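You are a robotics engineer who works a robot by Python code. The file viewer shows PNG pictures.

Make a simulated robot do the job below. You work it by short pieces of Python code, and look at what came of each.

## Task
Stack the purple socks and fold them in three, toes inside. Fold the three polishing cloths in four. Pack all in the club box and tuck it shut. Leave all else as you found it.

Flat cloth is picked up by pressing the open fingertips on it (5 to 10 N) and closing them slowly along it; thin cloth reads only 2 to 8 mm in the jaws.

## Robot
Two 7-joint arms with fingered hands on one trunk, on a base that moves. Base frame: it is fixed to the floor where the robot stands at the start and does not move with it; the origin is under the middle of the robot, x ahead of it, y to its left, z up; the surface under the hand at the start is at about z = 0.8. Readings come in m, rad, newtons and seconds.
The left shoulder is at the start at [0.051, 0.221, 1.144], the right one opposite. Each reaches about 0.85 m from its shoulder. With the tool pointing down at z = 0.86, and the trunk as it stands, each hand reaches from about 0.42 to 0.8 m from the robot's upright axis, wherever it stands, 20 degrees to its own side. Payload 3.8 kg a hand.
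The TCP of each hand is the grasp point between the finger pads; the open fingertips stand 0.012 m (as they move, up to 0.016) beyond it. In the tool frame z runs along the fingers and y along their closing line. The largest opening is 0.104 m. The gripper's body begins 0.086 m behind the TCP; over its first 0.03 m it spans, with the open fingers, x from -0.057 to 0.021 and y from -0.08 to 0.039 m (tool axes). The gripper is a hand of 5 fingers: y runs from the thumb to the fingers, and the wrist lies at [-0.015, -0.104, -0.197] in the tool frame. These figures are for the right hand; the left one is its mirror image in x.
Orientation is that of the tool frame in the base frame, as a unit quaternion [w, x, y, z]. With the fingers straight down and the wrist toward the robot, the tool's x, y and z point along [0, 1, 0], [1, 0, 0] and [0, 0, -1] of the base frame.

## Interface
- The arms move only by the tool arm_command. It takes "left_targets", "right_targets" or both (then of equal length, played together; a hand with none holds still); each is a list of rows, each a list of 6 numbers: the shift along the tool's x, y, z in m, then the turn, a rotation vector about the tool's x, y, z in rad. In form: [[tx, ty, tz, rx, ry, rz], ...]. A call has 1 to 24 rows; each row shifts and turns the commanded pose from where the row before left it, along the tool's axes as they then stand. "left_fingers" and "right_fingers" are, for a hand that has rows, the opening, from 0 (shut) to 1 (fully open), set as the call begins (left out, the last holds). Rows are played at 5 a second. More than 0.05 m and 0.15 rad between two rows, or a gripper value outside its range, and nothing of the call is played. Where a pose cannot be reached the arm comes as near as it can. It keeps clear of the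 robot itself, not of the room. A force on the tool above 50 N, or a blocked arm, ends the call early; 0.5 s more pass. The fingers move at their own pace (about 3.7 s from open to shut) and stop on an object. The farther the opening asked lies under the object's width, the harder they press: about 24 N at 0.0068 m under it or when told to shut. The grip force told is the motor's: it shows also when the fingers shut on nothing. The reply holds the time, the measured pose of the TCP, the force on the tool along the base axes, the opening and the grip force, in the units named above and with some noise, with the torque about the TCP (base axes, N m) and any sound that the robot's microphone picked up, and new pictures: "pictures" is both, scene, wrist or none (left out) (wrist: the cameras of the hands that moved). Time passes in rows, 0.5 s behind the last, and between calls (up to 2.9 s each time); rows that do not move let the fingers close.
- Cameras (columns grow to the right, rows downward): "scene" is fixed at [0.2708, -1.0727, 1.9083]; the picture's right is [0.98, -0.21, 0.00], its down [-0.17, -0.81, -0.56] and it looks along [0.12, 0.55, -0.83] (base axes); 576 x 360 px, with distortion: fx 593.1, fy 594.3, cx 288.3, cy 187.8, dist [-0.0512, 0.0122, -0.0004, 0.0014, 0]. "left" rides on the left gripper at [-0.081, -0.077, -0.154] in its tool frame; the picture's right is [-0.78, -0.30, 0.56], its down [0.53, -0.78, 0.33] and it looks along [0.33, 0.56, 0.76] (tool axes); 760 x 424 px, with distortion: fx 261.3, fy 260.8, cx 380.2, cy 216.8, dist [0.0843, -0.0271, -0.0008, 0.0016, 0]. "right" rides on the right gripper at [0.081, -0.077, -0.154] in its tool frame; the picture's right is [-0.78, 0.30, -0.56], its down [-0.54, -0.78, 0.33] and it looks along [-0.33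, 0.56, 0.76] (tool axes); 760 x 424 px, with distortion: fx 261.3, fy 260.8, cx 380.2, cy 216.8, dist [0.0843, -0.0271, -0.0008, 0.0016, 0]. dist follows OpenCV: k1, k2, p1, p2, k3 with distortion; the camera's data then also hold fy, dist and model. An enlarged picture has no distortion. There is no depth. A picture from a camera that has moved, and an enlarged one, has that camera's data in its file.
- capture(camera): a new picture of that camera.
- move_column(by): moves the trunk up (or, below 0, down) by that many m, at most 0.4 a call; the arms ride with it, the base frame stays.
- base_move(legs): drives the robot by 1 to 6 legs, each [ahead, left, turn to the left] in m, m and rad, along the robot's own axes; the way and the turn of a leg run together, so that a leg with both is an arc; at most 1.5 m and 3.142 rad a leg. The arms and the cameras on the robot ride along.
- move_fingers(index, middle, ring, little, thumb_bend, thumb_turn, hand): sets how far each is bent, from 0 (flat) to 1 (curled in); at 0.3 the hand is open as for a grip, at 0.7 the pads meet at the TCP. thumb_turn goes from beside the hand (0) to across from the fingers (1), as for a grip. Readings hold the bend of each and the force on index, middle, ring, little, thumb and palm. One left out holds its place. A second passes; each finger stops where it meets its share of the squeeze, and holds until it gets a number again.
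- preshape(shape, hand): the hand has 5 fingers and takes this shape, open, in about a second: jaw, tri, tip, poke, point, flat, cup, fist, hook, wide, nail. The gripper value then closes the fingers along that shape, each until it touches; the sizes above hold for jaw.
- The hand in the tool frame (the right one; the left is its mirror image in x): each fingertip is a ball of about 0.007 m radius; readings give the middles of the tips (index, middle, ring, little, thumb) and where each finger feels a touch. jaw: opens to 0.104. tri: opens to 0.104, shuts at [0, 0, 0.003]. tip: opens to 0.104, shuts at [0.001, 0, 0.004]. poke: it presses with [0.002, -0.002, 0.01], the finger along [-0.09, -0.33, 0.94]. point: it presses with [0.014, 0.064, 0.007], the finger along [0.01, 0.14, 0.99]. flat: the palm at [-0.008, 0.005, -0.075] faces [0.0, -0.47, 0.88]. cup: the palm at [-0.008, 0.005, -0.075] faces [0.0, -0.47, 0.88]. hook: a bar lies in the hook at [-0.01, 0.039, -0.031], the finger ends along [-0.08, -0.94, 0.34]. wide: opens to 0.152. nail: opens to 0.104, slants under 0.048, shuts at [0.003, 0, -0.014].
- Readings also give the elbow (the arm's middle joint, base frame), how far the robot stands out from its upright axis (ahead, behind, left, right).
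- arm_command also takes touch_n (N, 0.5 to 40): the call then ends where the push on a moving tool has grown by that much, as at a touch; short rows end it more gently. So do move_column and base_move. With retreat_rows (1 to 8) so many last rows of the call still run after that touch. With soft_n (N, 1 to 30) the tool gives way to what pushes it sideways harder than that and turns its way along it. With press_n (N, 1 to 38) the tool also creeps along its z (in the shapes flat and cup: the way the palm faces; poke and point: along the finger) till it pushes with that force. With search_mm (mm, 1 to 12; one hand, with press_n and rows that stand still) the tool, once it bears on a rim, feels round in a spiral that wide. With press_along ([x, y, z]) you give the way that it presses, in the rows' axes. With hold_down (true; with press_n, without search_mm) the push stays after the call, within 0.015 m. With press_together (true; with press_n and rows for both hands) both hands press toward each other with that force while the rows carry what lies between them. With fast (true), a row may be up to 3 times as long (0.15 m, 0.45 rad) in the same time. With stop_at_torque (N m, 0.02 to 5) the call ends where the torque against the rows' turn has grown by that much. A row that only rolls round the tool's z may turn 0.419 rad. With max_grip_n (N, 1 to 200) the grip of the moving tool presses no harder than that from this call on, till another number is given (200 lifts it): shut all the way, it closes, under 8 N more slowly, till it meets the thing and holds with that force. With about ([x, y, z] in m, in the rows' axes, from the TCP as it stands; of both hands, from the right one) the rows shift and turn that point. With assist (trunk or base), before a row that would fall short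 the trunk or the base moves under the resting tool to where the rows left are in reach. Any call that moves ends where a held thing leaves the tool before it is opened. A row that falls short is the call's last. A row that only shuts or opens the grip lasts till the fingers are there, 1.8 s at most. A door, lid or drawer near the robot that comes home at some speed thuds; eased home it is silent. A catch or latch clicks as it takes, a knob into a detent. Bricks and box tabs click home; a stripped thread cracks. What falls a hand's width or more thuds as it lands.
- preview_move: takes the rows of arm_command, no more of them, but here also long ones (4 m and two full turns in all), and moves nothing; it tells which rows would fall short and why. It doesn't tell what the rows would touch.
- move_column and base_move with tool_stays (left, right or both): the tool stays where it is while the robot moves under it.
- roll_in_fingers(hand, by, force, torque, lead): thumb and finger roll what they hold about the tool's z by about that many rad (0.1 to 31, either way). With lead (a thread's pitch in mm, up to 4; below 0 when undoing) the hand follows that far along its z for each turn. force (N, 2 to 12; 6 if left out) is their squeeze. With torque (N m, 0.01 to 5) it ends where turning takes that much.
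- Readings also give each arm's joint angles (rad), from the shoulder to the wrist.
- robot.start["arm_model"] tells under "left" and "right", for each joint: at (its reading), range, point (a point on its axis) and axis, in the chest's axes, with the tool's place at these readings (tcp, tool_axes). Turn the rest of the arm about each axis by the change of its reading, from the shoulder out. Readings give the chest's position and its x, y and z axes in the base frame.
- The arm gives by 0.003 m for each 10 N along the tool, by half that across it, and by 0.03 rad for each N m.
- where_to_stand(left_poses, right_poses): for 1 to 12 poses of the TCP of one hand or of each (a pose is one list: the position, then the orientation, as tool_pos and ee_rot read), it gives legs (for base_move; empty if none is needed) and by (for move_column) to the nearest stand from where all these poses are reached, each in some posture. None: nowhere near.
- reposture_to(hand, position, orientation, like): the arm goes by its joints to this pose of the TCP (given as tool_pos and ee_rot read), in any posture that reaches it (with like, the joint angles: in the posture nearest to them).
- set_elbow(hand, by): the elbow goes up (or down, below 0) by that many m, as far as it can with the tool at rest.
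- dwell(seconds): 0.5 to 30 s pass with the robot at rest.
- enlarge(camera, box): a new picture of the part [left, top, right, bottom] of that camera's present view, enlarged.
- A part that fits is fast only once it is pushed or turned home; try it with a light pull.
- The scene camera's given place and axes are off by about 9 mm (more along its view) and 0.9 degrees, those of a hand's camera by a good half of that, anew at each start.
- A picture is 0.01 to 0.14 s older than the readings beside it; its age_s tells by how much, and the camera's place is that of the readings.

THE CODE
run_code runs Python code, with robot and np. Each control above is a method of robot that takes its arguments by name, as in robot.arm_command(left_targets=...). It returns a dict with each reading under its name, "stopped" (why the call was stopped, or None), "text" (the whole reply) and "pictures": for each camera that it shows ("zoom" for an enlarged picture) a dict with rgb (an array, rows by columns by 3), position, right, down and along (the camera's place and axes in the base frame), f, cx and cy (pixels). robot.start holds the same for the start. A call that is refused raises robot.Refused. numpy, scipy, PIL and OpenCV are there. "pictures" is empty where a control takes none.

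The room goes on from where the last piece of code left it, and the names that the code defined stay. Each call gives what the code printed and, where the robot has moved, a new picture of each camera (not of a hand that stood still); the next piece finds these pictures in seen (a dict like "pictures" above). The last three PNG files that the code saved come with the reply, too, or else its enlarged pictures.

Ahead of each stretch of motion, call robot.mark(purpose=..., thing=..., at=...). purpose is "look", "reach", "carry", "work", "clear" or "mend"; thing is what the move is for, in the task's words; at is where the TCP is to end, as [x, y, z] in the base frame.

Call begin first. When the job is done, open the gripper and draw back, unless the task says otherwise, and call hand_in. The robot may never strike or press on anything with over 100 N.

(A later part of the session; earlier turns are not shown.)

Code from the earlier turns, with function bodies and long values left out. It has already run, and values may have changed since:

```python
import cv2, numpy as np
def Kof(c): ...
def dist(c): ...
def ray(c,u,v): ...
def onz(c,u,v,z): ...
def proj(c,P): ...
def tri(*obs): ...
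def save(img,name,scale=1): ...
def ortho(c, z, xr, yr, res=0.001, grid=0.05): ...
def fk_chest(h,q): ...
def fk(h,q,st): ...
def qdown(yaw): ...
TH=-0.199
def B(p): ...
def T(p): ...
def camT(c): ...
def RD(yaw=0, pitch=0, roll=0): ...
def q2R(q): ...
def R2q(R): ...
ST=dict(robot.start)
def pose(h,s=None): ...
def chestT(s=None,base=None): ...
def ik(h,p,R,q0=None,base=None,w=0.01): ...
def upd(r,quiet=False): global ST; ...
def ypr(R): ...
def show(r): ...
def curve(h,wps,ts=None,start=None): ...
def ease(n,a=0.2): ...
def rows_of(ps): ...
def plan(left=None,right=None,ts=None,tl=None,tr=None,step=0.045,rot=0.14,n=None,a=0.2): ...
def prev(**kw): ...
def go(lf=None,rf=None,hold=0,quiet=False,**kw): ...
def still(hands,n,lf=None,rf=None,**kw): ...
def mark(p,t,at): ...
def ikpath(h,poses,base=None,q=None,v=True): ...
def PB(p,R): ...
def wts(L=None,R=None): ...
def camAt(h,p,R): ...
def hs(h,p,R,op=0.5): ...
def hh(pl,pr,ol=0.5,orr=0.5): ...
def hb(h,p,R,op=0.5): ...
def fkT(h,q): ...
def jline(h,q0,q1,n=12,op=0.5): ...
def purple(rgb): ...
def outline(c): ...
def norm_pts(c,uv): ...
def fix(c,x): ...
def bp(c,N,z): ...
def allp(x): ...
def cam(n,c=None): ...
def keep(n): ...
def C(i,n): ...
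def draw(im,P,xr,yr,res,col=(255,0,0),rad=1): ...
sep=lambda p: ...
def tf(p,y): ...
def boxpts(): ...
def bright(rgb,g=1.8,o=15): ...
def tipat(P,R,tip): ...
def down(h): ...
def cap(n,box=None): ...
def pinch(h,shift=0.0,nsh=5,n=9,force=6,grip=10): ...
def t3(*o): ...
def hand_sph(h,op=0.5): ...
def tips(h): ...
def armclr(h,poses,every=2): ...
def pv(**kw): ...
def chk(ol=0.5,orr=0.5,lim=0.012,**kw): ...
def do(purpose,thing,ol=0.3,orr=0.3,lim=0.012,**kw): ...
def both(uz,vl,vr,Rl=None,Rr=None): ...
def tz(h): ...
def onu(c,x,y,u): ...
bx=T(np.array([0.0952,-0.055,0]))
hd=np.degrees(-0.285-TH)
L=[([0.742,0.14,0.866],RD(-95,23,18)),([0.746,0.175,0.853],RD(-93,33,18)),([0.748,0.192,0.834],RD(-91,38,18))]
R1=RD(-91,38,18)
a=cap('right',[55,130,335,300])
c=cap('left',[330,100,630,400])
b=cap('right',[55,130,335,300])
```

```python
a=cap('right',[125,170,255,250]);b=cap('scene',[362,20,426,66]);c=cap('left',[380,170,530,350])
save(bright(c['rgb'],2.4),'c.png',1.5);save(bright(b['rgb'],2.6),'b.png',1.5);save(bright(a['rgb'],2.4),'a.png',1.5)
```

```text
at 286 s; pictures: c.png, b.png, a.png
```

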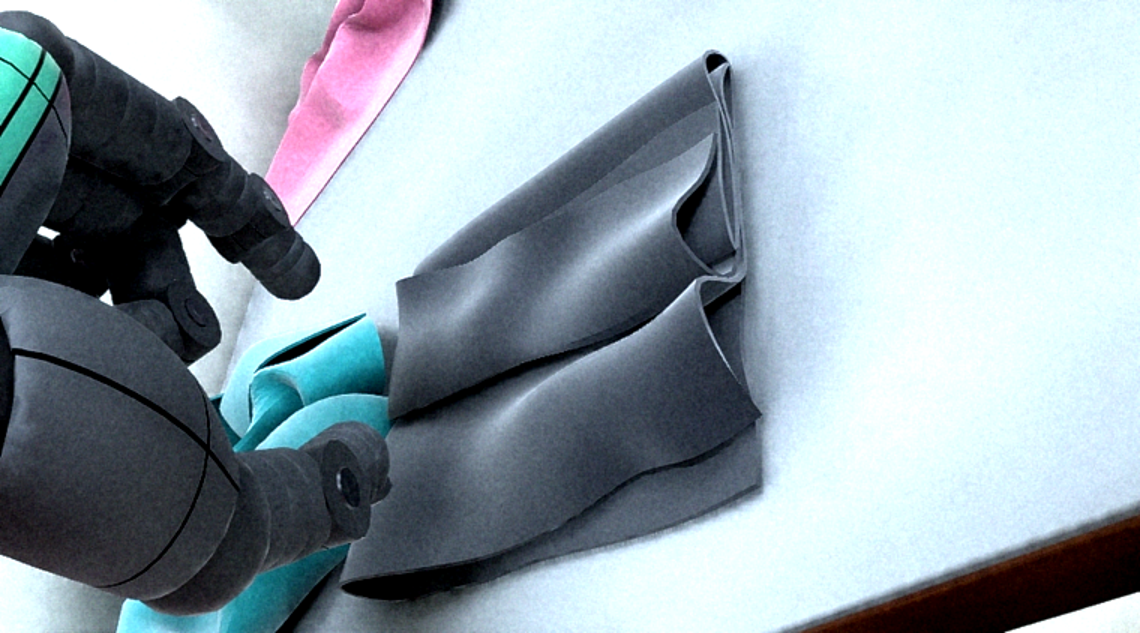

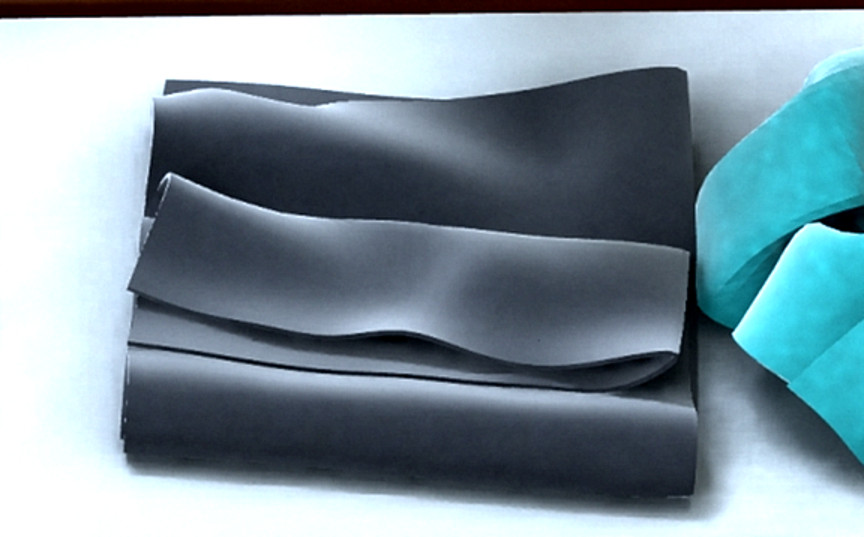

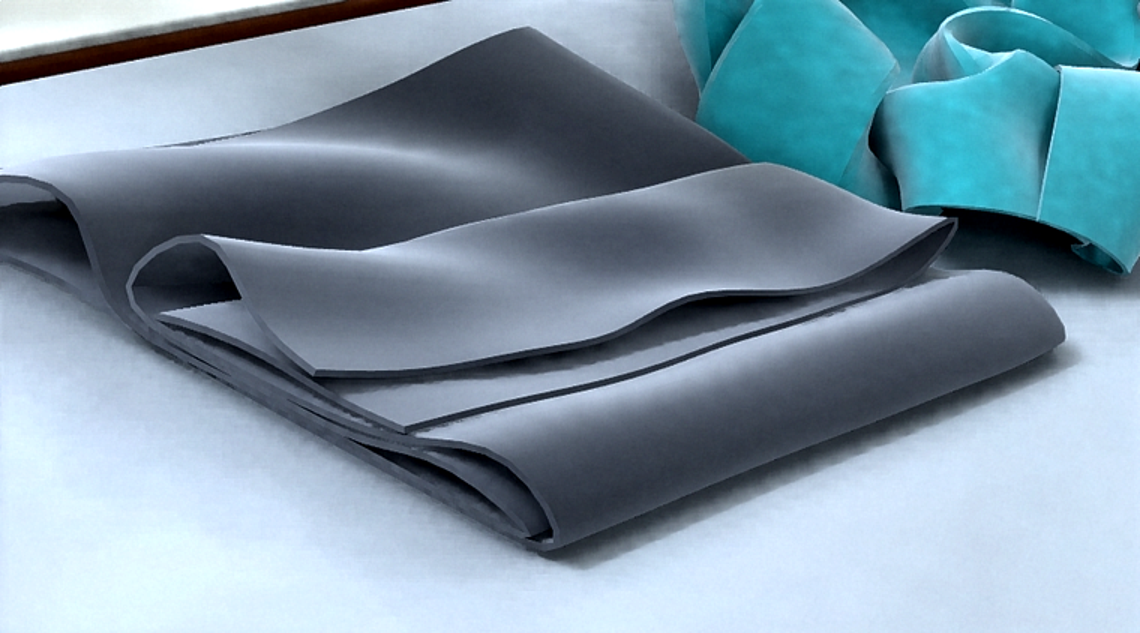

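```python
print('corner',t3((b,1.5,678,353),(c,1.5,398,282)),t3((b,1.5,678,353),(c,1.5,398,282),(a,1.5,955,220)))
print('loop far',t3((b,1.5,688,252),(c,1.5,390,405)))
print('inner near',t3((b,1.5,128,343),(c,1.5,716,100)),t3((b,1.5,128,343),(a,1.5,405,428)))
print('outer near',t3((b,1.5,129,289),(c,1.5,714,133)),t3((b,1.5,129,289),(a,1.5,314,374)))
print('touch',t3((b,1.5,612,388),(a,1.5,903,287)))
print('flap top far',t3((b,1.5,694,407),(a,1.5,1003,272)))
print('NL',t3((b,1.5,165,80),(c,1.5,760,488)),'P',t3((b,1.5,155,98),(c,1.5,761,413)),'FL',t3((b,1.5,686,70),(c,1.5,342,584)))
print('fold near',t3((b,1.5,126,440),(c,1.5,718,52)))
print(np.array(ST['left_fingertips']))
for pt in(-30,-40,-50):
    R1=RD(-92,pt,15);p=tipat((0.795,0.15,0.82),R1,[0,0.0235,0.0037]);S=hs('left',p,R1,0.3);i=np.argsort(S[0][:,2]-S[1])[:4];print(pt,(S[0][i,2]-S[1][i]).round(3),S[0][i].round(3).tolist());ikpath('left',[(p,R1)])
```

```text
corner (array([0.8041, 0.1575, 0.82  ]), [0.0005, 0.0005]) (array([0.8033, 0.1597, 0.8207]), [0.0022, 0.0012, 0.0025])
loop far (array([0.8126, 0.1988, 0.8117]), [0.001, 0.001])
inner near (array([0.6842, 0.1739, 0.8099]), [0.0012, 0.0012]) (array([0.6836, 0.1771, 0.8092]), [0.0021, 0.0021])
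outer near (array([0.6855, 0.1889, 0.8124]), [0.0013, 0.0013]) (array([0.6848, 0.1926, 0.8111]), [0.002, 0.002])
touch (array([0.7925, 0.1625, 0.8074]), [0.0015, 0.0015])
flap top far (array([0.809 , 0.1515, 0.8113]), [0.0012, 0.0012])
NL (array([0.7014, 0.2712, 0.8018]), [0.001, 0.001]) P (array([0.6967, 0.26  , 0.8055]), [0.0, 0.0]) FL (array([0.8185, 0.2556, 0.8152]), [0.0012, 0.0012])
fold near (array([0.6823, 0.1478, 0.8052]), [0.0013, 0.0013])
[[-0.0008  0.0215  0.004 ]
 [ 0.0088 -0.0036 -0.0476]
 [ 0.0249 -0.0074 -0.0544]
 [ 0.0357 -0.0079 -0.0623]
 [ 0.0003 -0.023   0.0027]]
-30 [0.812 0.821 0.83  0.836] [[0.795, 0.151, 0.82], [0.789, 0.142, 0.829], [0.784, 0.132, 0.838], [0.778, 0.123, 0.847]]
left [0.7947 0.1686 0.8348] [-92. -30.  15.] err 0.0000 0.000 [ 2.08  0.39 -2.49  0.97 -0.74  0.92  1.71] elb [0.46 0.25 1.17] wr [0.76 0.16 1.06]
-40 [0.812 0.819 0.826 0.83 ] [[0.795, 0.151, 0.82], [0.789, 0.14, 0.827], [0.784, 0.13, 0.834], [0.778, 0.119, 0.841]]
left [0.7946 0.1657 0.8378] [-92. -40.  15.] err 0.0000 0.000 [ 2.09  0.28 -2.55  0.95 -0.86  0.96  1.83] elb [0.47 0.22 1.17] wr [0.76 0.12 1.05]
-50 [0.813 0.818 0.823 0.825] [[0.795, 0.151, 0.821], [0.789, 0.139, 0.826], [0.784, 0.127, 0.831], [0.778, 0.116, 0.836]]
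left [0.7945 0.1624 0.8403] [-92. -50.  15.] err 0.0000 0.000 [ 2.06  0.19 -2.55  0.91 -1.02  1.04  1.95] elb [0.47 0.2  1.16] wr [0.76 0.08 1.05]
at 286 s; pictures: none, as the robot has not moved
```

```python
R1=RD(-92,-48,15);ix=[-0.0003,0.0315,0.0037]
L=[([0.775,0.20,0.885],RD(-90,-5,16)),(tipat((0.807,0.135,0.84),R1,ix),R1),(tipat((0.808,0.142,0.819),R1,ix),R1)]
r=do('reach','grey polishing cloth: turned-back hem',0.46,0.3,left=L,lf=0.46,step=0.02)
print(tips('left'))
b=cap('scene',[362,20,436,76]);c=cap('left',[320,190,480,350]);a=cap('right',[125,150,295,260])
save(bright(c['rgb'],2.4),'c.png',1.5);save(bright(b['rgb'],2.6),'b.png',1.5);save(bright(a['rgb'],2.4),'a.png',1.5)
```

```text
hand-hand 0.171 | box L 0.256 R 0.082 | min z L 0.811 R 0.900 | arm {'left': (0.257, array([ 2.01,  0.17, -2.53,  0.79, -0.96,  1.07,  1.87]))}
18 rows: every row is in reach
t 290.1 stopped: None
  left [0.8075 0.16   0.8444] [-92.4 -48.   14.7] F [ 0.2 -0.5 -0.4] w 0.0462 g 0.1 ff [0.1, 0.1, 0.0, 0.0, 0.1, 0.0]
  right [ 0.5654 -0.051   0.9242] [ 0.2 38.1 18. ] F [ 0.2  0.2 -0.7] w 0.0308 g 0.1 ff [0.0, 0.0, 0.0, 0.1, 0.1, 0.1]
  > left joints allow a turn about the tool's z of: [0.175, -0.698]
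[[0.8085 0.1429 0.819 ]
 [0.8087 0.1839 0.8663]]
at 290 s; pictures: scene, left, c.png, b.png, a.png
```

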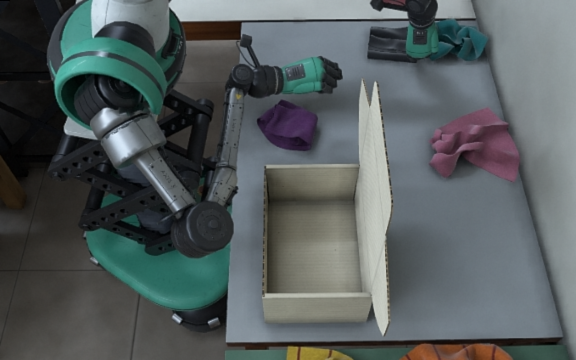

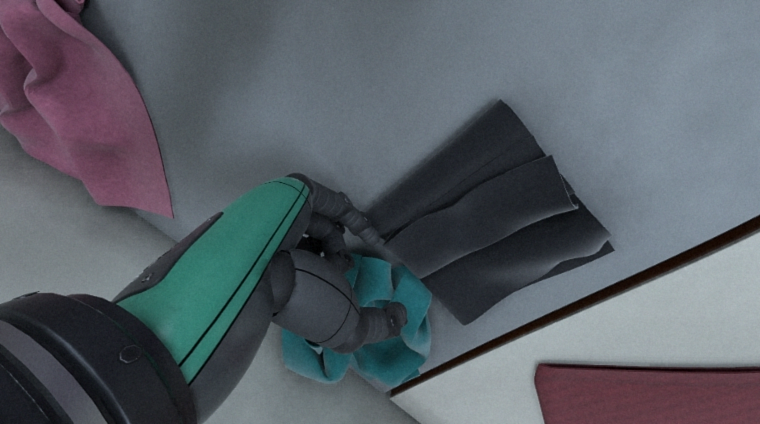

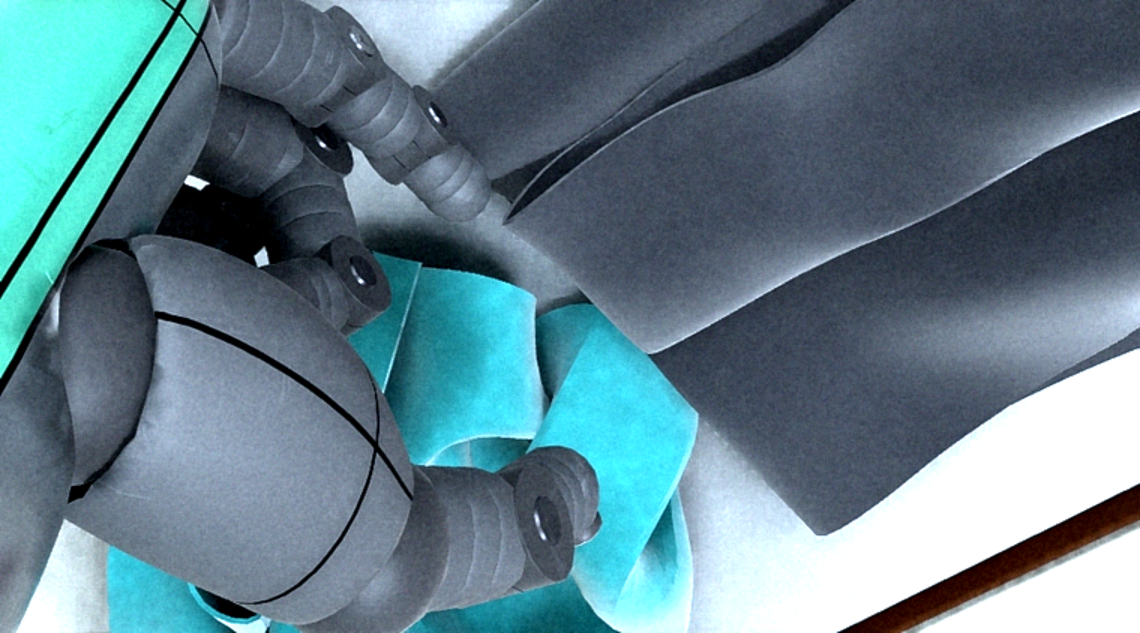

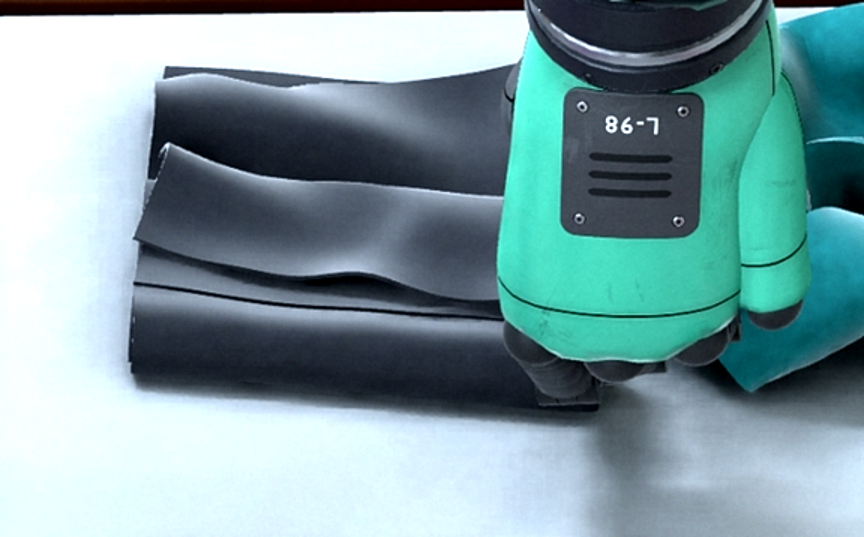

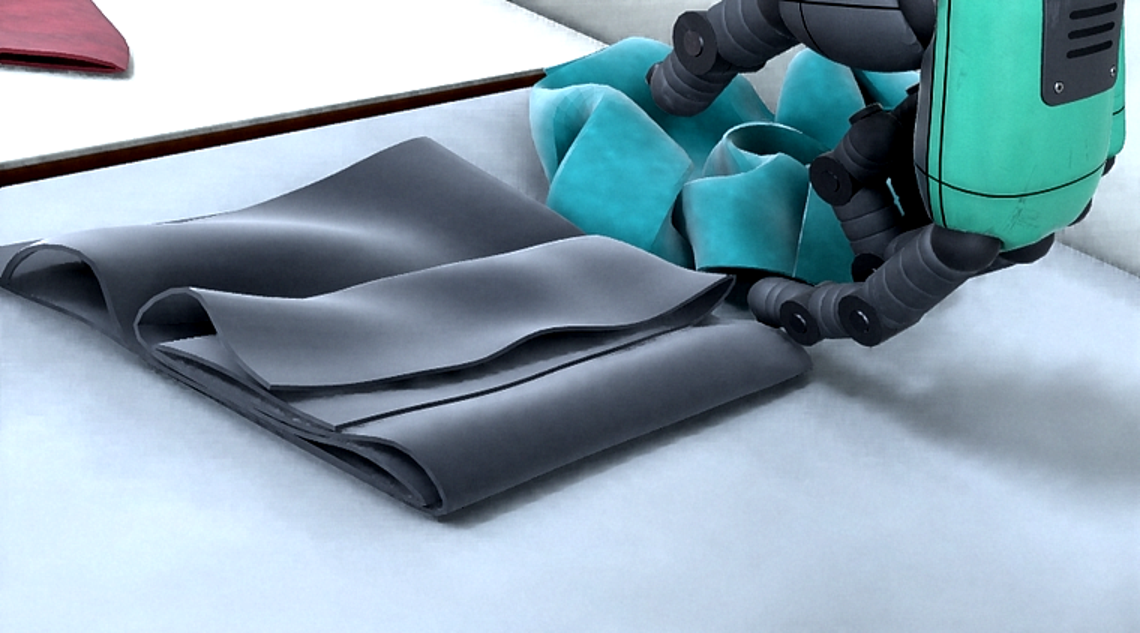

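```python
print('ball',t3((c,1.5,460,190),(a,1.5,770,302)),'corner',t3((c,1.5,506,222),(a,1.5,734,277)),'touch',t3((c,1.5,570,152),(a,1.5,690,322)))
print('loop far',t3((c,1.5,650,352),(a,1.5,590,238)))
```

```text
ball (array([0.8126, 0.1518, 0.8152]), [0.0024, 0.0024]) corner (array([0.8086, 0.1621, 0.8196]), [0.002, 0.002]) touch (array([0.7929, 0.1632, 0.809 ]), [0.002, 0.002])
loop far (array([0.8208, 0.2095, 0.8066]), [0.0029, 0.0029])
at 290 s; pictures: none, as the robot has not moved
```

```python
P=[((0.8075,0.152,0.8168),-48),((0.805,0.163,0.818),-48),((0.799,0.172,0.829),-46),((0.795,0.186,0.842),-42),((0.792,0.208,0.845),-36),((0.789,0.227,0.836),-30),((0.785,0.237,0.826),-26)]
L=[(tipat(p,RD(-92,pt,15),ix),RD(-92,pt,15)) for p,pt in P]
r=do('work','grey polishing cloth: turn the hem over',0.46,0.3,left=L,step=0.009)
b=cap('scene',[362,10,436,76]);c=cap('left',[330,110,630,400]);a=cap('right',[95,140,275,260])
save(bright(c['rgb'],2.4),'c.png',1.2);save(bright(b['rgb'],2.6),'b.png',1.2);save(bright(a['rgb'],2.4),'a.png',1.5)
```

```text
hand-hand 0.171 | box L 0.262 R 0.082 | min z L 0.809 R 0.900 | arm {'left': (0.262, array([ 1.91,  0.73, -2.01,  0.99, -1.12,  1.1 ,  1.62]))}
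23 rows: every row is in reach
t 294.9 stopped: None
  left [0.7849 0.2639 0.8435] [-91.9 -26.3  15.2] F [ 0.1 -0.3 -0.4] w 0.0462 g 0.0 ff [0.0, 0.0, 0.1, 0.0, 0.0, 0.1]
  right [ 0.5654 -0.0509  0.9241] [ 0.2 38.1 18. ] F [ 0.1  0.2 -0.5] w 0.0308 g 0.0 ff [0.1, 0.0, 0.0, 0.1, 0.1, 0.0]
  > left joints allow a turn about the tool's z of: [0.524, -0.873]
at 295 s; pictures: scene, left, c.png, b.png, a.png
```

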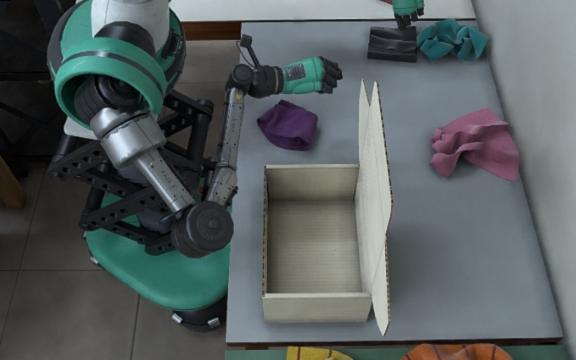

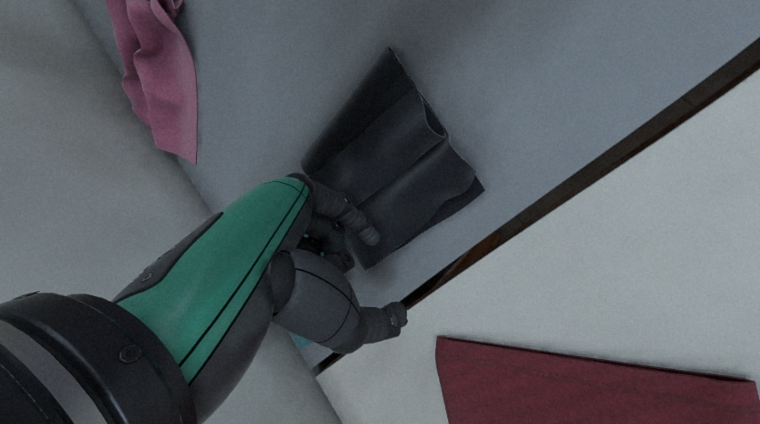

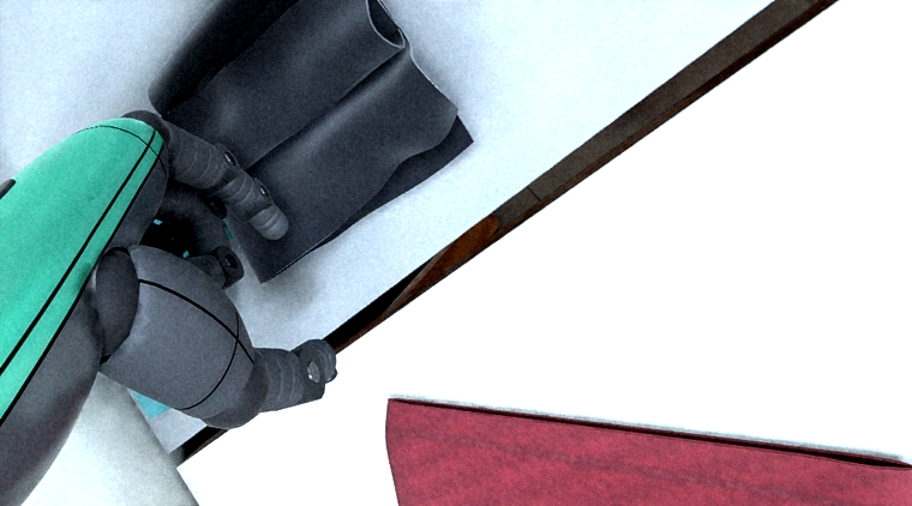

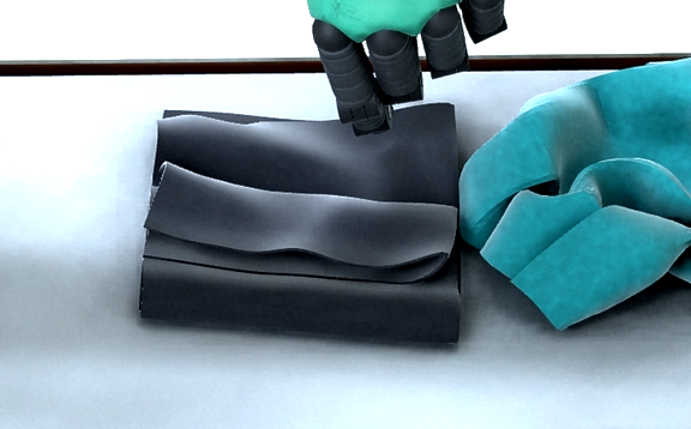

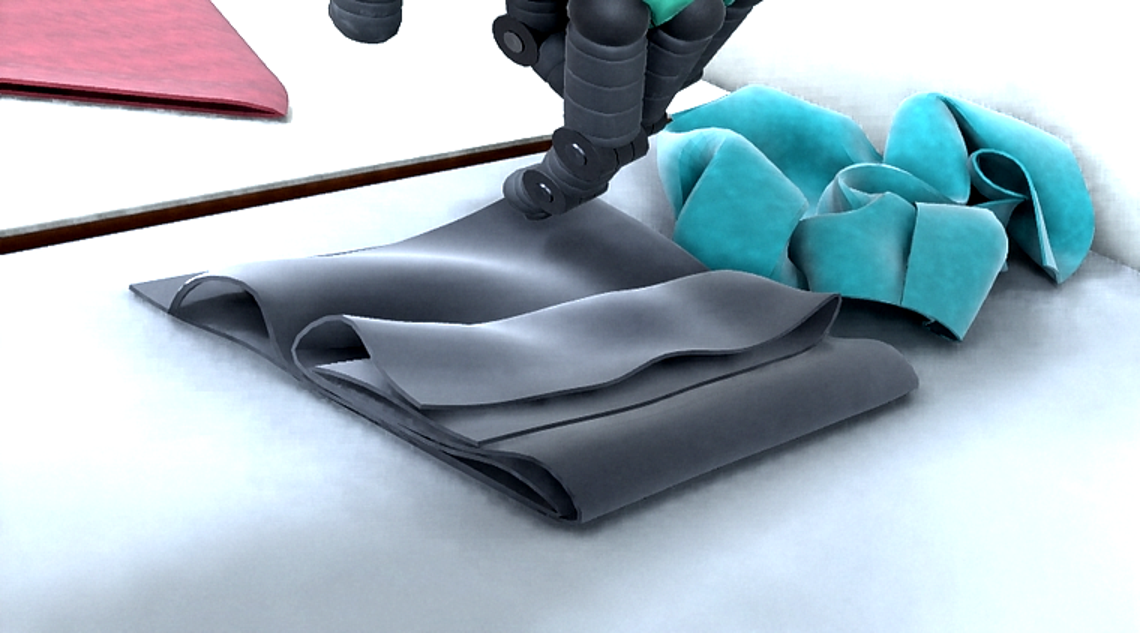

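```python
print('corner',t3((b,1.2,447,254),(a,1.5,838,297)),'touch',t3((b,1.2,405,281),(a,1.5,790,356)))
print('inner near',t3((b,1.2,144,256),(a,1.5,480,442)))
for x,y in((455,208),(380,200),(300,195),(230,188),(170,165)): print(onz(b,x/1.2,y/1.2,0.816))
for x,y in((380,279),(300,273),(230,268)): print('edge',onz(b,x/1.2,y/1.2,0.809))
```

```text
corner (array([0.804 , 0.1639, 0.8214]), [0.0018, 0.0018]) touch (array([0.7902, 0.1668, 0.8038]), [0.0015, 0.0015])
inner near (array([0.6839, 0.1771, 0.8096]), [0.002, 0.002])
[0.8118 0.1939 0.816 ]
[0.7816 0.199  0.816 ]
[0.7491 0.2023 0.816 ]
[0.7208 0.2068 0.816 ]
[0.6973 0.2208 0.816 ]
edge [0.7783 0.1604 0.809 ]
edge [0.7462 0.1642 0.809 ]
edge [0.718  0.1674 0.809 ]
at 295 s; pictures: none, as the robot has not moved
```

```python
P=[((0.792,0.205,0.852),-32),((0.805,0.142,0.843),-42),((0.8075,0.141,0.8215),-44),((0.8075,0.156,0.8172),-44),((0.807,0.172,0.818),-43),((0.796,0.1765,0.8192),-42),((0.772,0.179,0.8198),-41),((0.752,0.1815,0.8203),-41)]
L=[(tipat(p,RD(-92,pt,15),ix),RD(-92,pt,15)) for p,pt in P]
r=do('work','grey polishing cloth: turn the hem over',0.46,0.3,left=L,ts=[0.13,0.3,0.41,0.52,0.63,0.73,0.87,1],n=24,a=0.1)
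b=cap('scene',[362,10,436,76]);c=cap('left',[330,110,630,400]);a=cap('right',[95,140,275,260])
save(bright(c['rgb'],2.4),'c.png',1.2);save(bright(b['rgb'],2.6),'b.png',1.2);save(bright(a['rgb'],2.4),'a.png',1.5)
```

```text
hand-hand 0.182 | box L 0.276 R 0.082 | min z L 0.810 R 0.900 | arm {'left': (0.279, array([ 2.04,  0.63, -2.18,  1.28, -1.39,  1.09,  2.05]))}
24 rows: every row is in reach
t 300.1 stopped: None
  left [0.7519 0.2024 0.8435] [-92.  -40.8  14.9] F [ 0.4 -0.4 -0.4] w 0.0462 g 0.1 ff [0.1, 0.1, 0.0, 0.0, 0.1, 0.0]
  right [ 0.5654 -0.051   0.924 ] [ 0.2 38.1 18. ] F [-0.   0.5 -0.5] w 0.0308 g 0.0 ff [0.0, 0.0, 0.1, 0.1, 0.0, 0.0]
  > left joints allow a turn about the tool's z of: [1.047, -0.524]
at 300 s; pictures: scene, left, c.png, b.png, a.png
```

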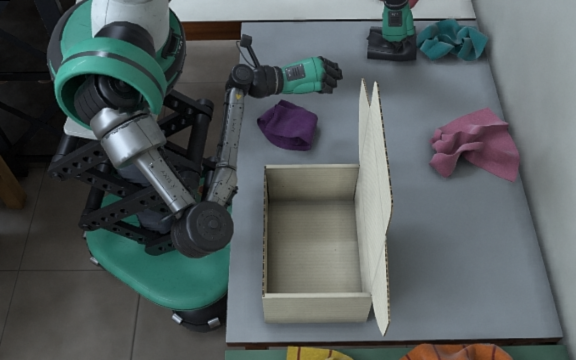

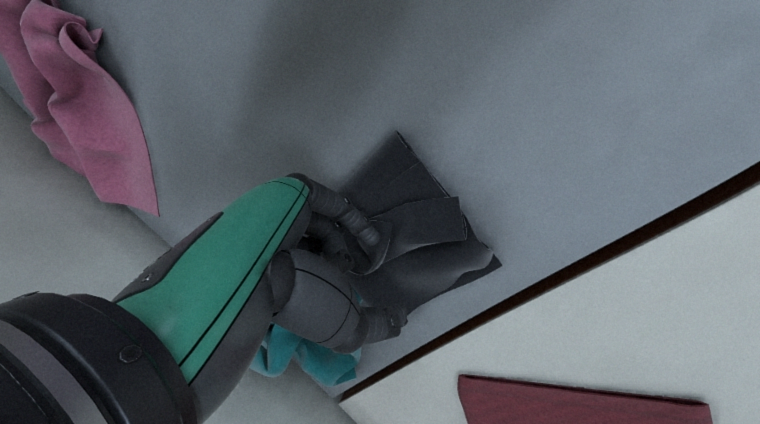

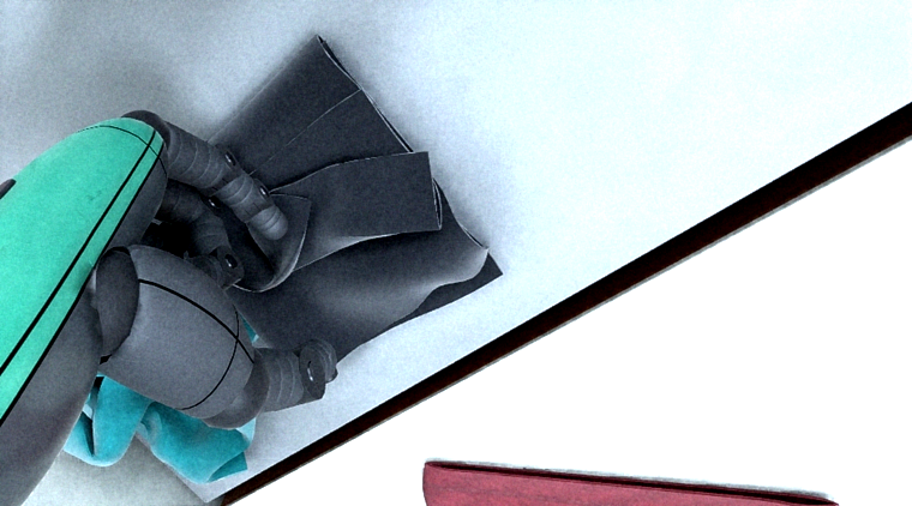

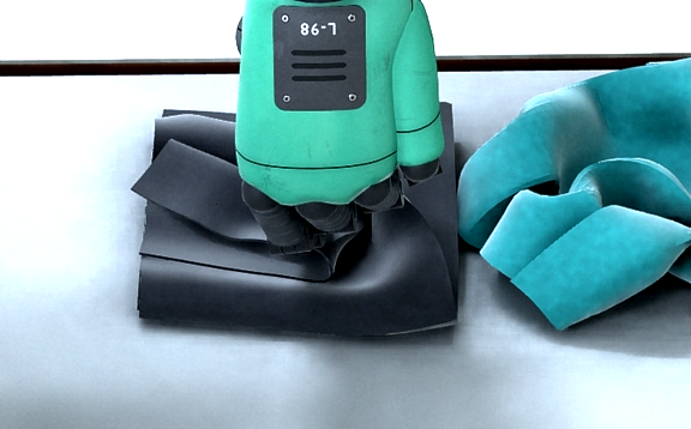

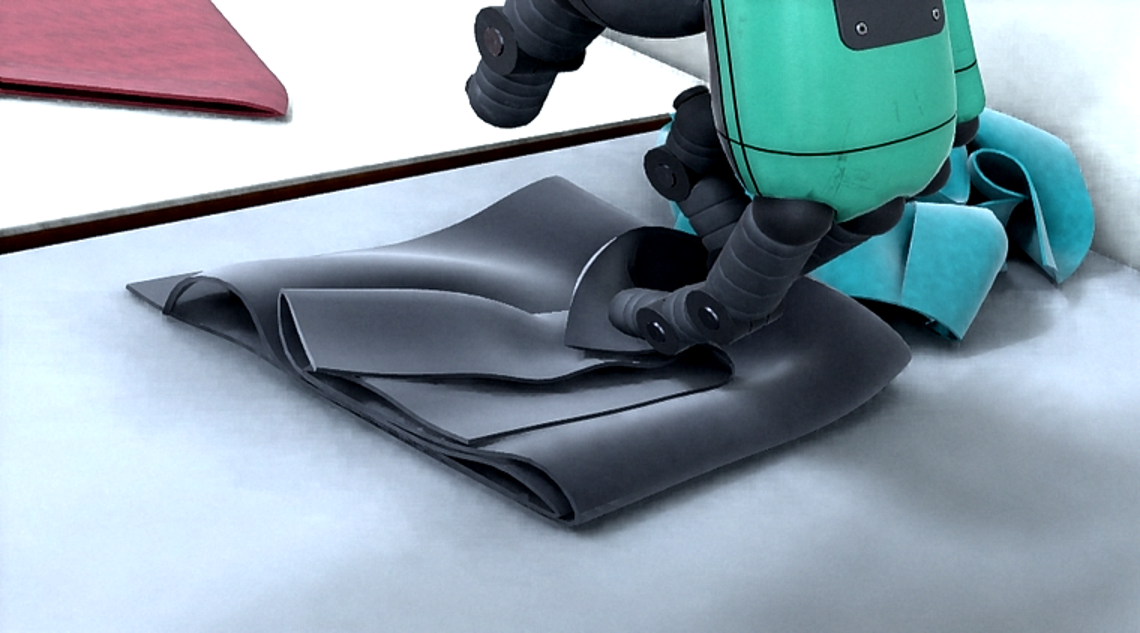

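```python
P=[((0.757,0.198,0.825),-38),((0.768,0.218,0.826),-32),((0.782,0.238,0.8215),-26)]
L=[(tipat(p,RD(-92,pt,15),ix),RD(-92,pt,15)) for p,pt in P]
r=do('work','grey polishing cloth: turn the hem over',0.46,0.3,left=L,step=0.01)
b=cap('scene',[362,10,436,76]);c=cap('left',[300,60,600,340]);a=cap('right',[95,140,275,260])
save(bright(c['rgb'],2.4),'c.png',1.5);save(bright(b['rgb'],2.6),'b.png',1.2);save(bright(a['rgb'],2.4),'a.png',1.5)
```

```text
hand-hand 0.204 | box L 0.304 R 0.082 | min z L 0.812 R 0.900 | arm {'left': (0.306, array([ 1.92,  0.74, -2.03,  1.01, -1.11,  1.08,  1.63]))}
10 rows: every row is in reach
t 302.4 stopped: None
  left [0.783 0.265 0.839] [-91.9 -26.   14.9] F [ 0.2  0.  -0.4] w 0.0462 g 0.0 ff [0.0, 0.0, 0.0, 0.1, 0.0, 0.0]
  right [ 0.5654 -0.051   0.9241] [ 0.2 38.1 18. ] F [-0.1  0.5 -0.6] w 0.0308 g 0.0 ff [0.0, 0.0, 0.0, 0.0, 0.0, 0.0]
  > left joints allow a turn about the tool's z of: [0.524, -0.873]
at 303 s; pictures: scene, left, c.png, b.png, a.png
```

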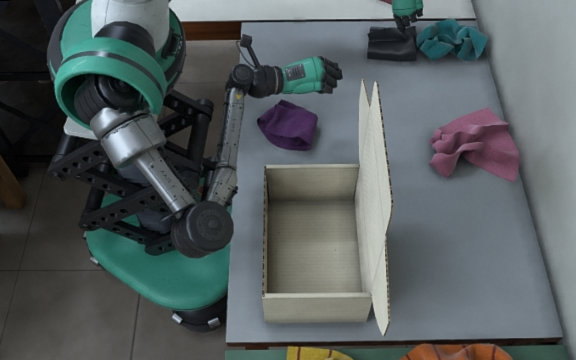

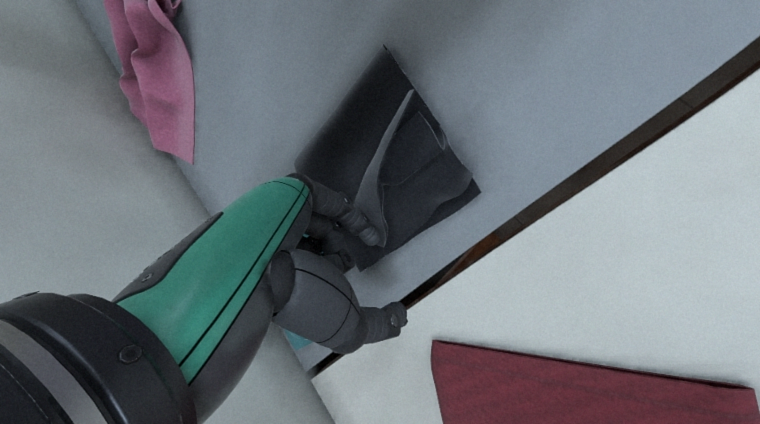

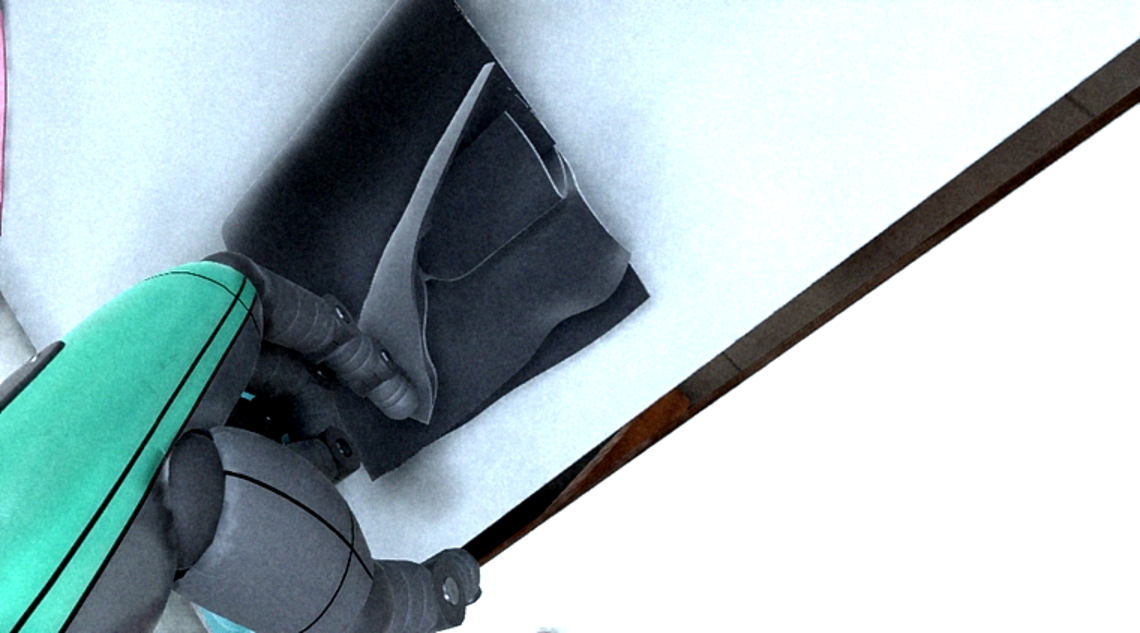

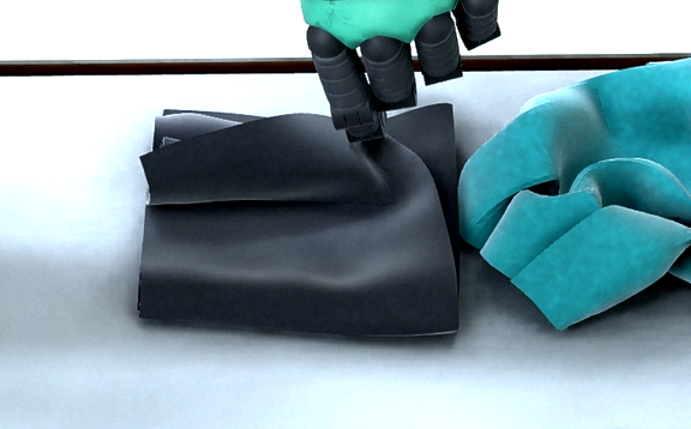

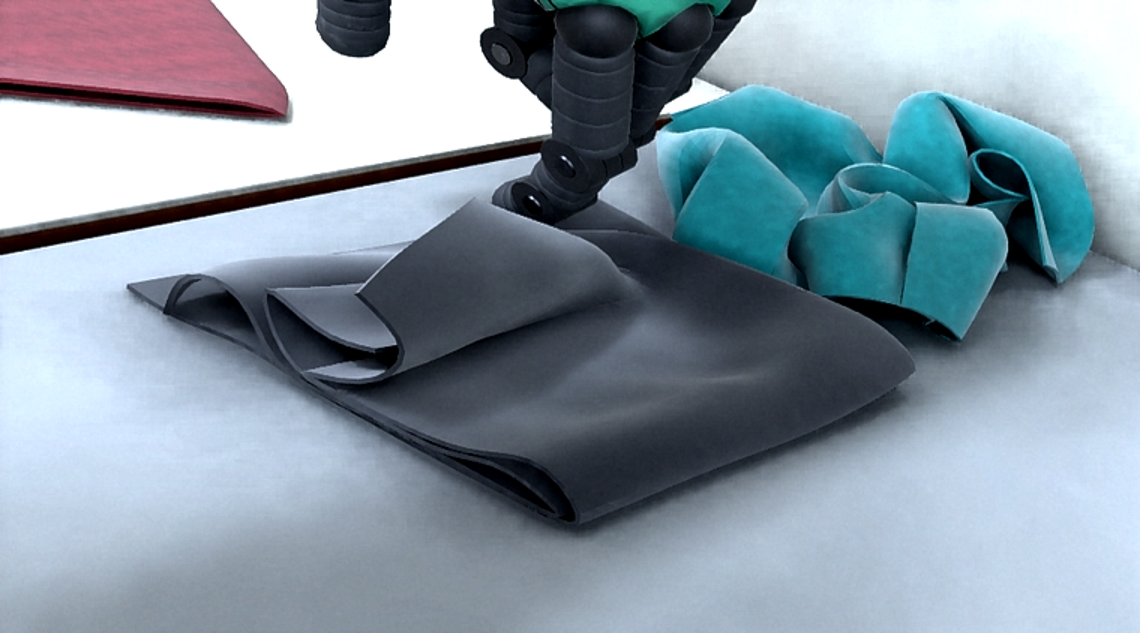

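```python
print('tip',t3((b,1.2,139,155),(c,1.5,492,63)),t3((b,1.2,139,155),(a,1.5,357,293)))
print('curl',t3((b,1.2,147,190),(a,1.5,400,350)),t3((b,1.2,145,204),(a,1.5,375,381)))
for x,y in((302,374),(340,381),(375,380),(397,368),(401,350),(385,322),(270,291)): print((x,y),onu(a,x/1.5,y/1.5,0.685))
print('outer loop',t3((c,1.5,562,197),(a,1.5,270,291)),'outer tip',t3((c,1.5,506,112),(a,1.5,375,351)))
for x,y in((200,201),(280,201),(340,203),(390,208)): print('base',onz(b,x/1.2,y/1.2,0.81))
```

```text
tip (array([0.6837, 0.2049, 0.8361]), [0.0026, 0.0026]) (array([0.6813, 0.2075, 0.8353]), [0.0014, 0.0014])
curl (array([0.6852, 0.1995, 0.8236]), [0.0013, 0.0013]) (array([0.686 , 0.204 , 0.8126]), [0.0018, 0.0018])
(302, 374) [0.685  0.2207 0.8089]
(340, 381) [0.685  0.2121 0.811 ]
(375, 380) [0.685  0.2045 0.8148]
(397, 368) [0.685  0.2002 0.82  ]
(401, 350) [0.685  0.2    0.8248]
(385, 322) [0.685  0.2045 0.8299]
(270, 291) [0.685  0.2302 0.8258]
outer loop (array([0.6985, 0.2391, 0.8187]), [0.0023, 0.0023]) outer tip (array([0.6936, 0.2097, 0.8181]), [0.0024, 0.0024])
base [0.7091 0.2058 0.81  ]
base [0.742  0.2054 0.81  ]
base [0.7666 0.2039 0.81  ]
base [0.7869 0.2007 0.81  ]
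at 303 s; pictures: none, as the robot has not moved
```

```python
P=[((0.785,0.232,0.842),-28),((0.745,0.178,0.85),-36),((0.712,0.172,0.828),-42),((0.708,0.186,0.8205),-42),((0.708,0.201,0.8225),-42),((0.708,0.214,0.832),-40),((0.709,0.23,0.838),-36),((0.711,0.245,0.833),-32),((0.713,0.254,0.826),-28)]
L=[(tipat(p,RD(-92,pt,15),ix),RD(-92,pt,15)) for p,pt in P]
r=do('work','grey polishing cloth: turn the hem over',0.46,0.3,left=L,ts=[0.09,0.24,0.36,0.46,0.57,0.68,0.79,0.9,1],n=24,a=0.1)
b=cap('scene',[362,10,436,76]);c=cap('left',[300,100,600,380]);a=cap('right',[85,140,275,260])
save(bright(c['rgb'],2.4),'c.png',1.5);save(bright(b['rgb'],2.6),'b.png',1.2);save(bright(a['rgb'],2.4),'a.png',1.5)
```

```text
hand-hand 0.172 | box L 0.281 R 0.082 | min z L 0.813 R 0.900 | arm {'left': (0.283, array([ 2.09,  0.99, -2.15,  1.44, -1.27,  1.04,  1.82]))}
24 rows: every row is in reach
t 307.8 stopped: None
  left [0.7129 0.2804 0.8435] [-92.1 -28.1  15.4] F [ 0.1 -0.5 -0.5] w 0.0462 g 0.1 ff [0.0, 0.0, 0.0, 0.1, 0.0, 0.2]
  right [ 0.5654 -0.051   0.9241] [ 0.2 38.1 18. ] F [-0.3  0.5 -0.3] w 0.0308 g 0.0 ff [0.0, 0.0, 0.0, 0.0, 0.0, 0.1]
  > left joints allow a turn about the tool's z of: [5.236, -0.698]
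at 308 s; pictures: scene, left, c.png, b.png, a.png
```

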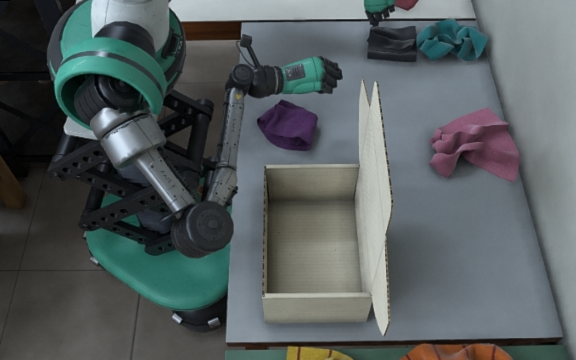

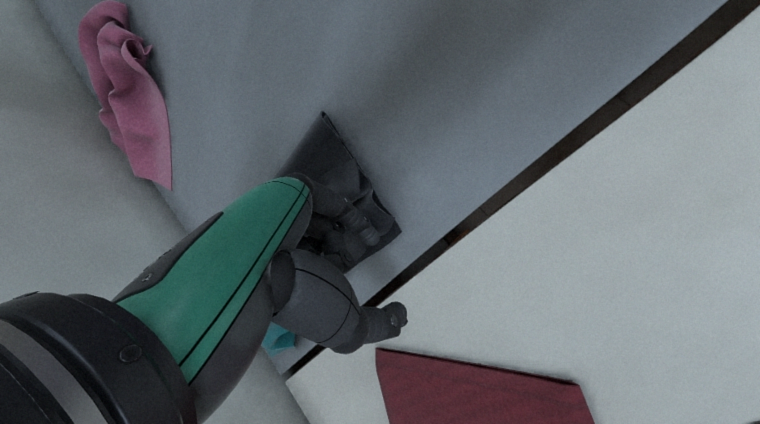

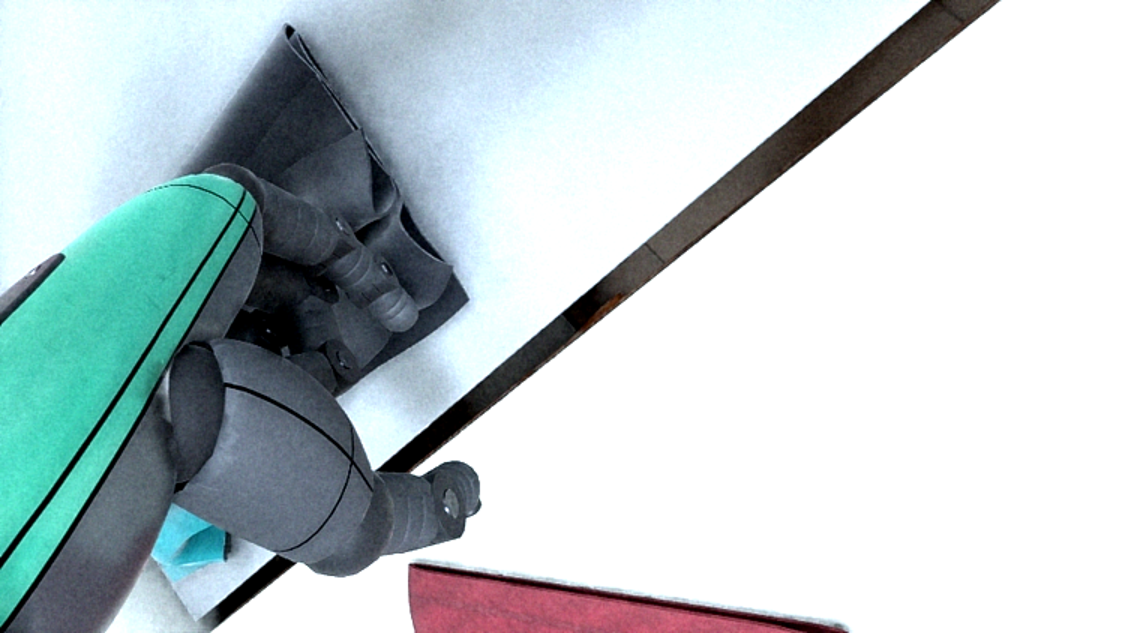

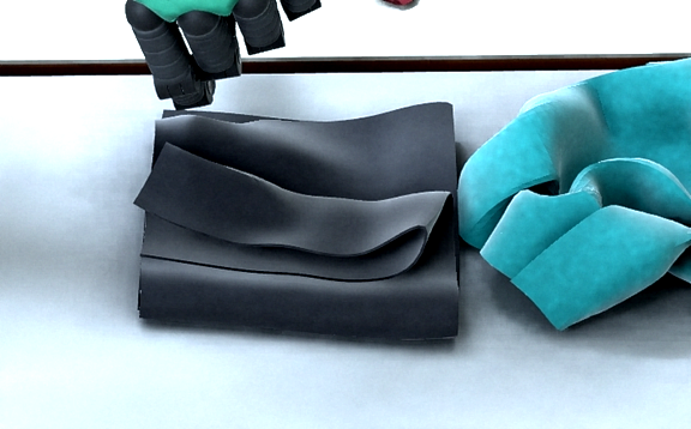

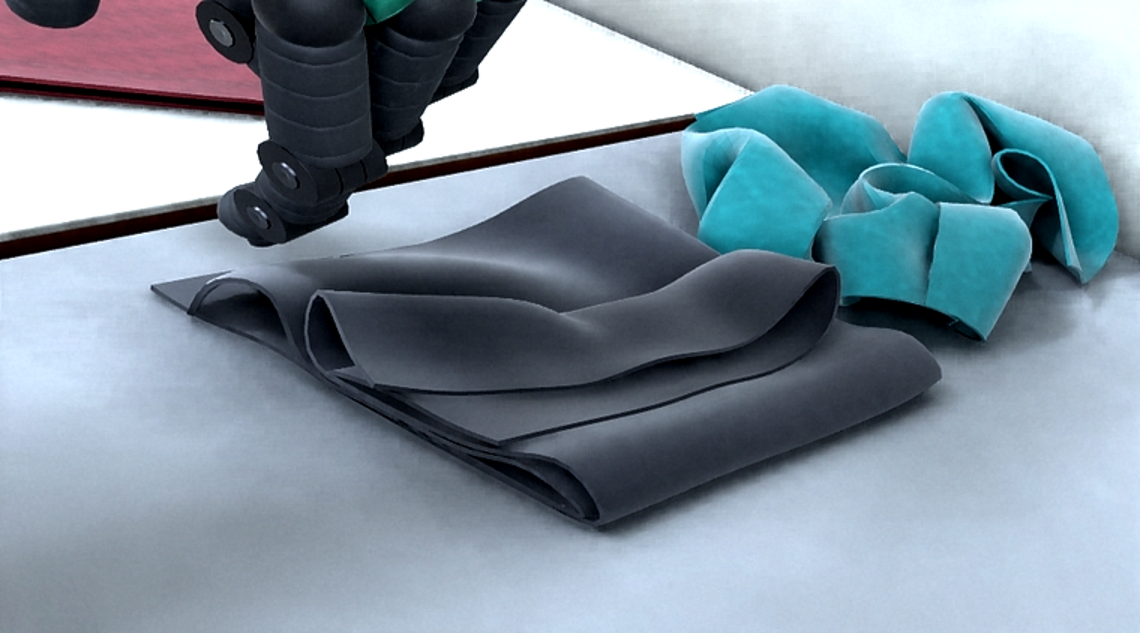

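```python
b=cap('scene',[398,32,428,60]);a=cap('right',[185,175,245,215])
save(bright(b['rgb'],2.6),'b.png',1.2);save(bright(a['rgb'],2.4),'a.png',1.2)
```

```text
at 308 s; pictures: b.png, a.png
```

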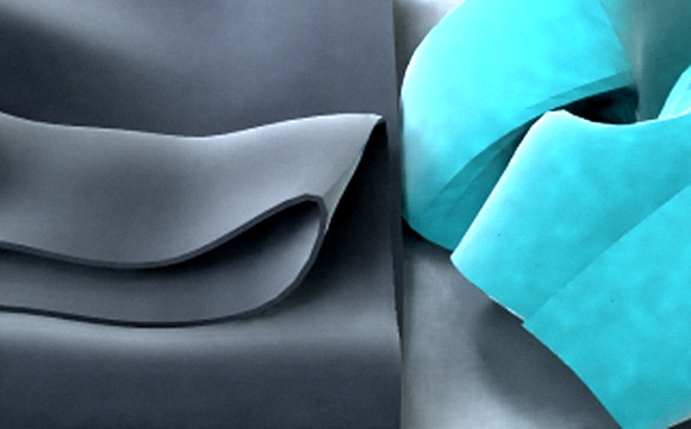

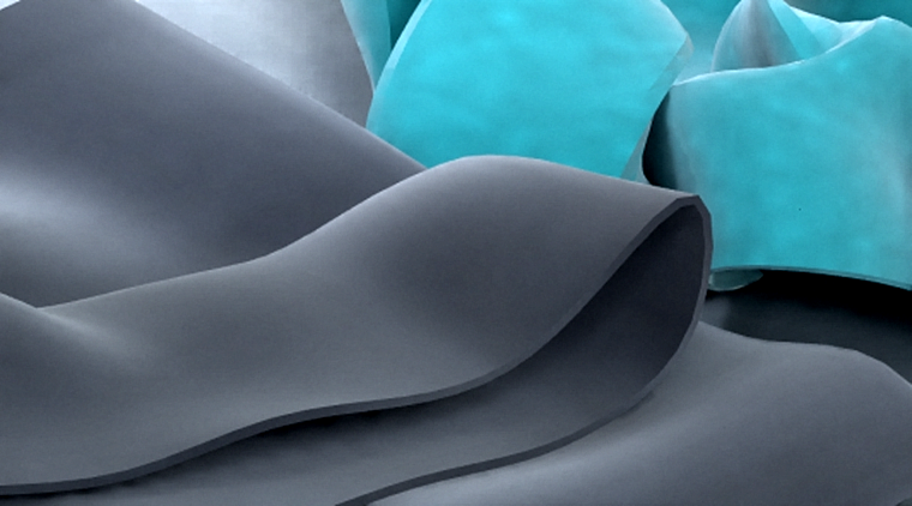

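```python
print('tip',t3((b,1.2,312,198),(a,1.2,695,200)))
print('side',t3((b,1.2,320,245),(a,1.2,706,290)))
print('inner foot',t3((b,1.2,270,305),(a,1.2,630,402)))
print('outer low',t3((b,1.2,170,262),(a,1.2,470,383)))
print('root',t3((b,1.2,375,116),(a,1.2,490,157)))
print('teal',onz(b,452/1.2,258/1.2,0.812),onz(b,402/1.2,200/1.2,0.81))
```

```text
tip (array([0.7923, 0.1686, 0.8319]), [0.0021, 0.0021])
side (array([0.7952, 0.1668, 0.8208]), [0.0006, 0.0006])
inner foot (array([0.7895, 0.1693, 0.805 ]), [0.0009, 0.0009])
outer low (array([0.773 , 0.1794, 0.807 ]), [0.0018, 0.0018])
root (array([0.8097, 0.2035, 0.8181]), [0.0019, 0.0019])
teal [0.8201 0.1718 0.812 ] [0.8138 0.1885 0.81  ]
at 308 s; pictures: none, as the robot has not moved
```

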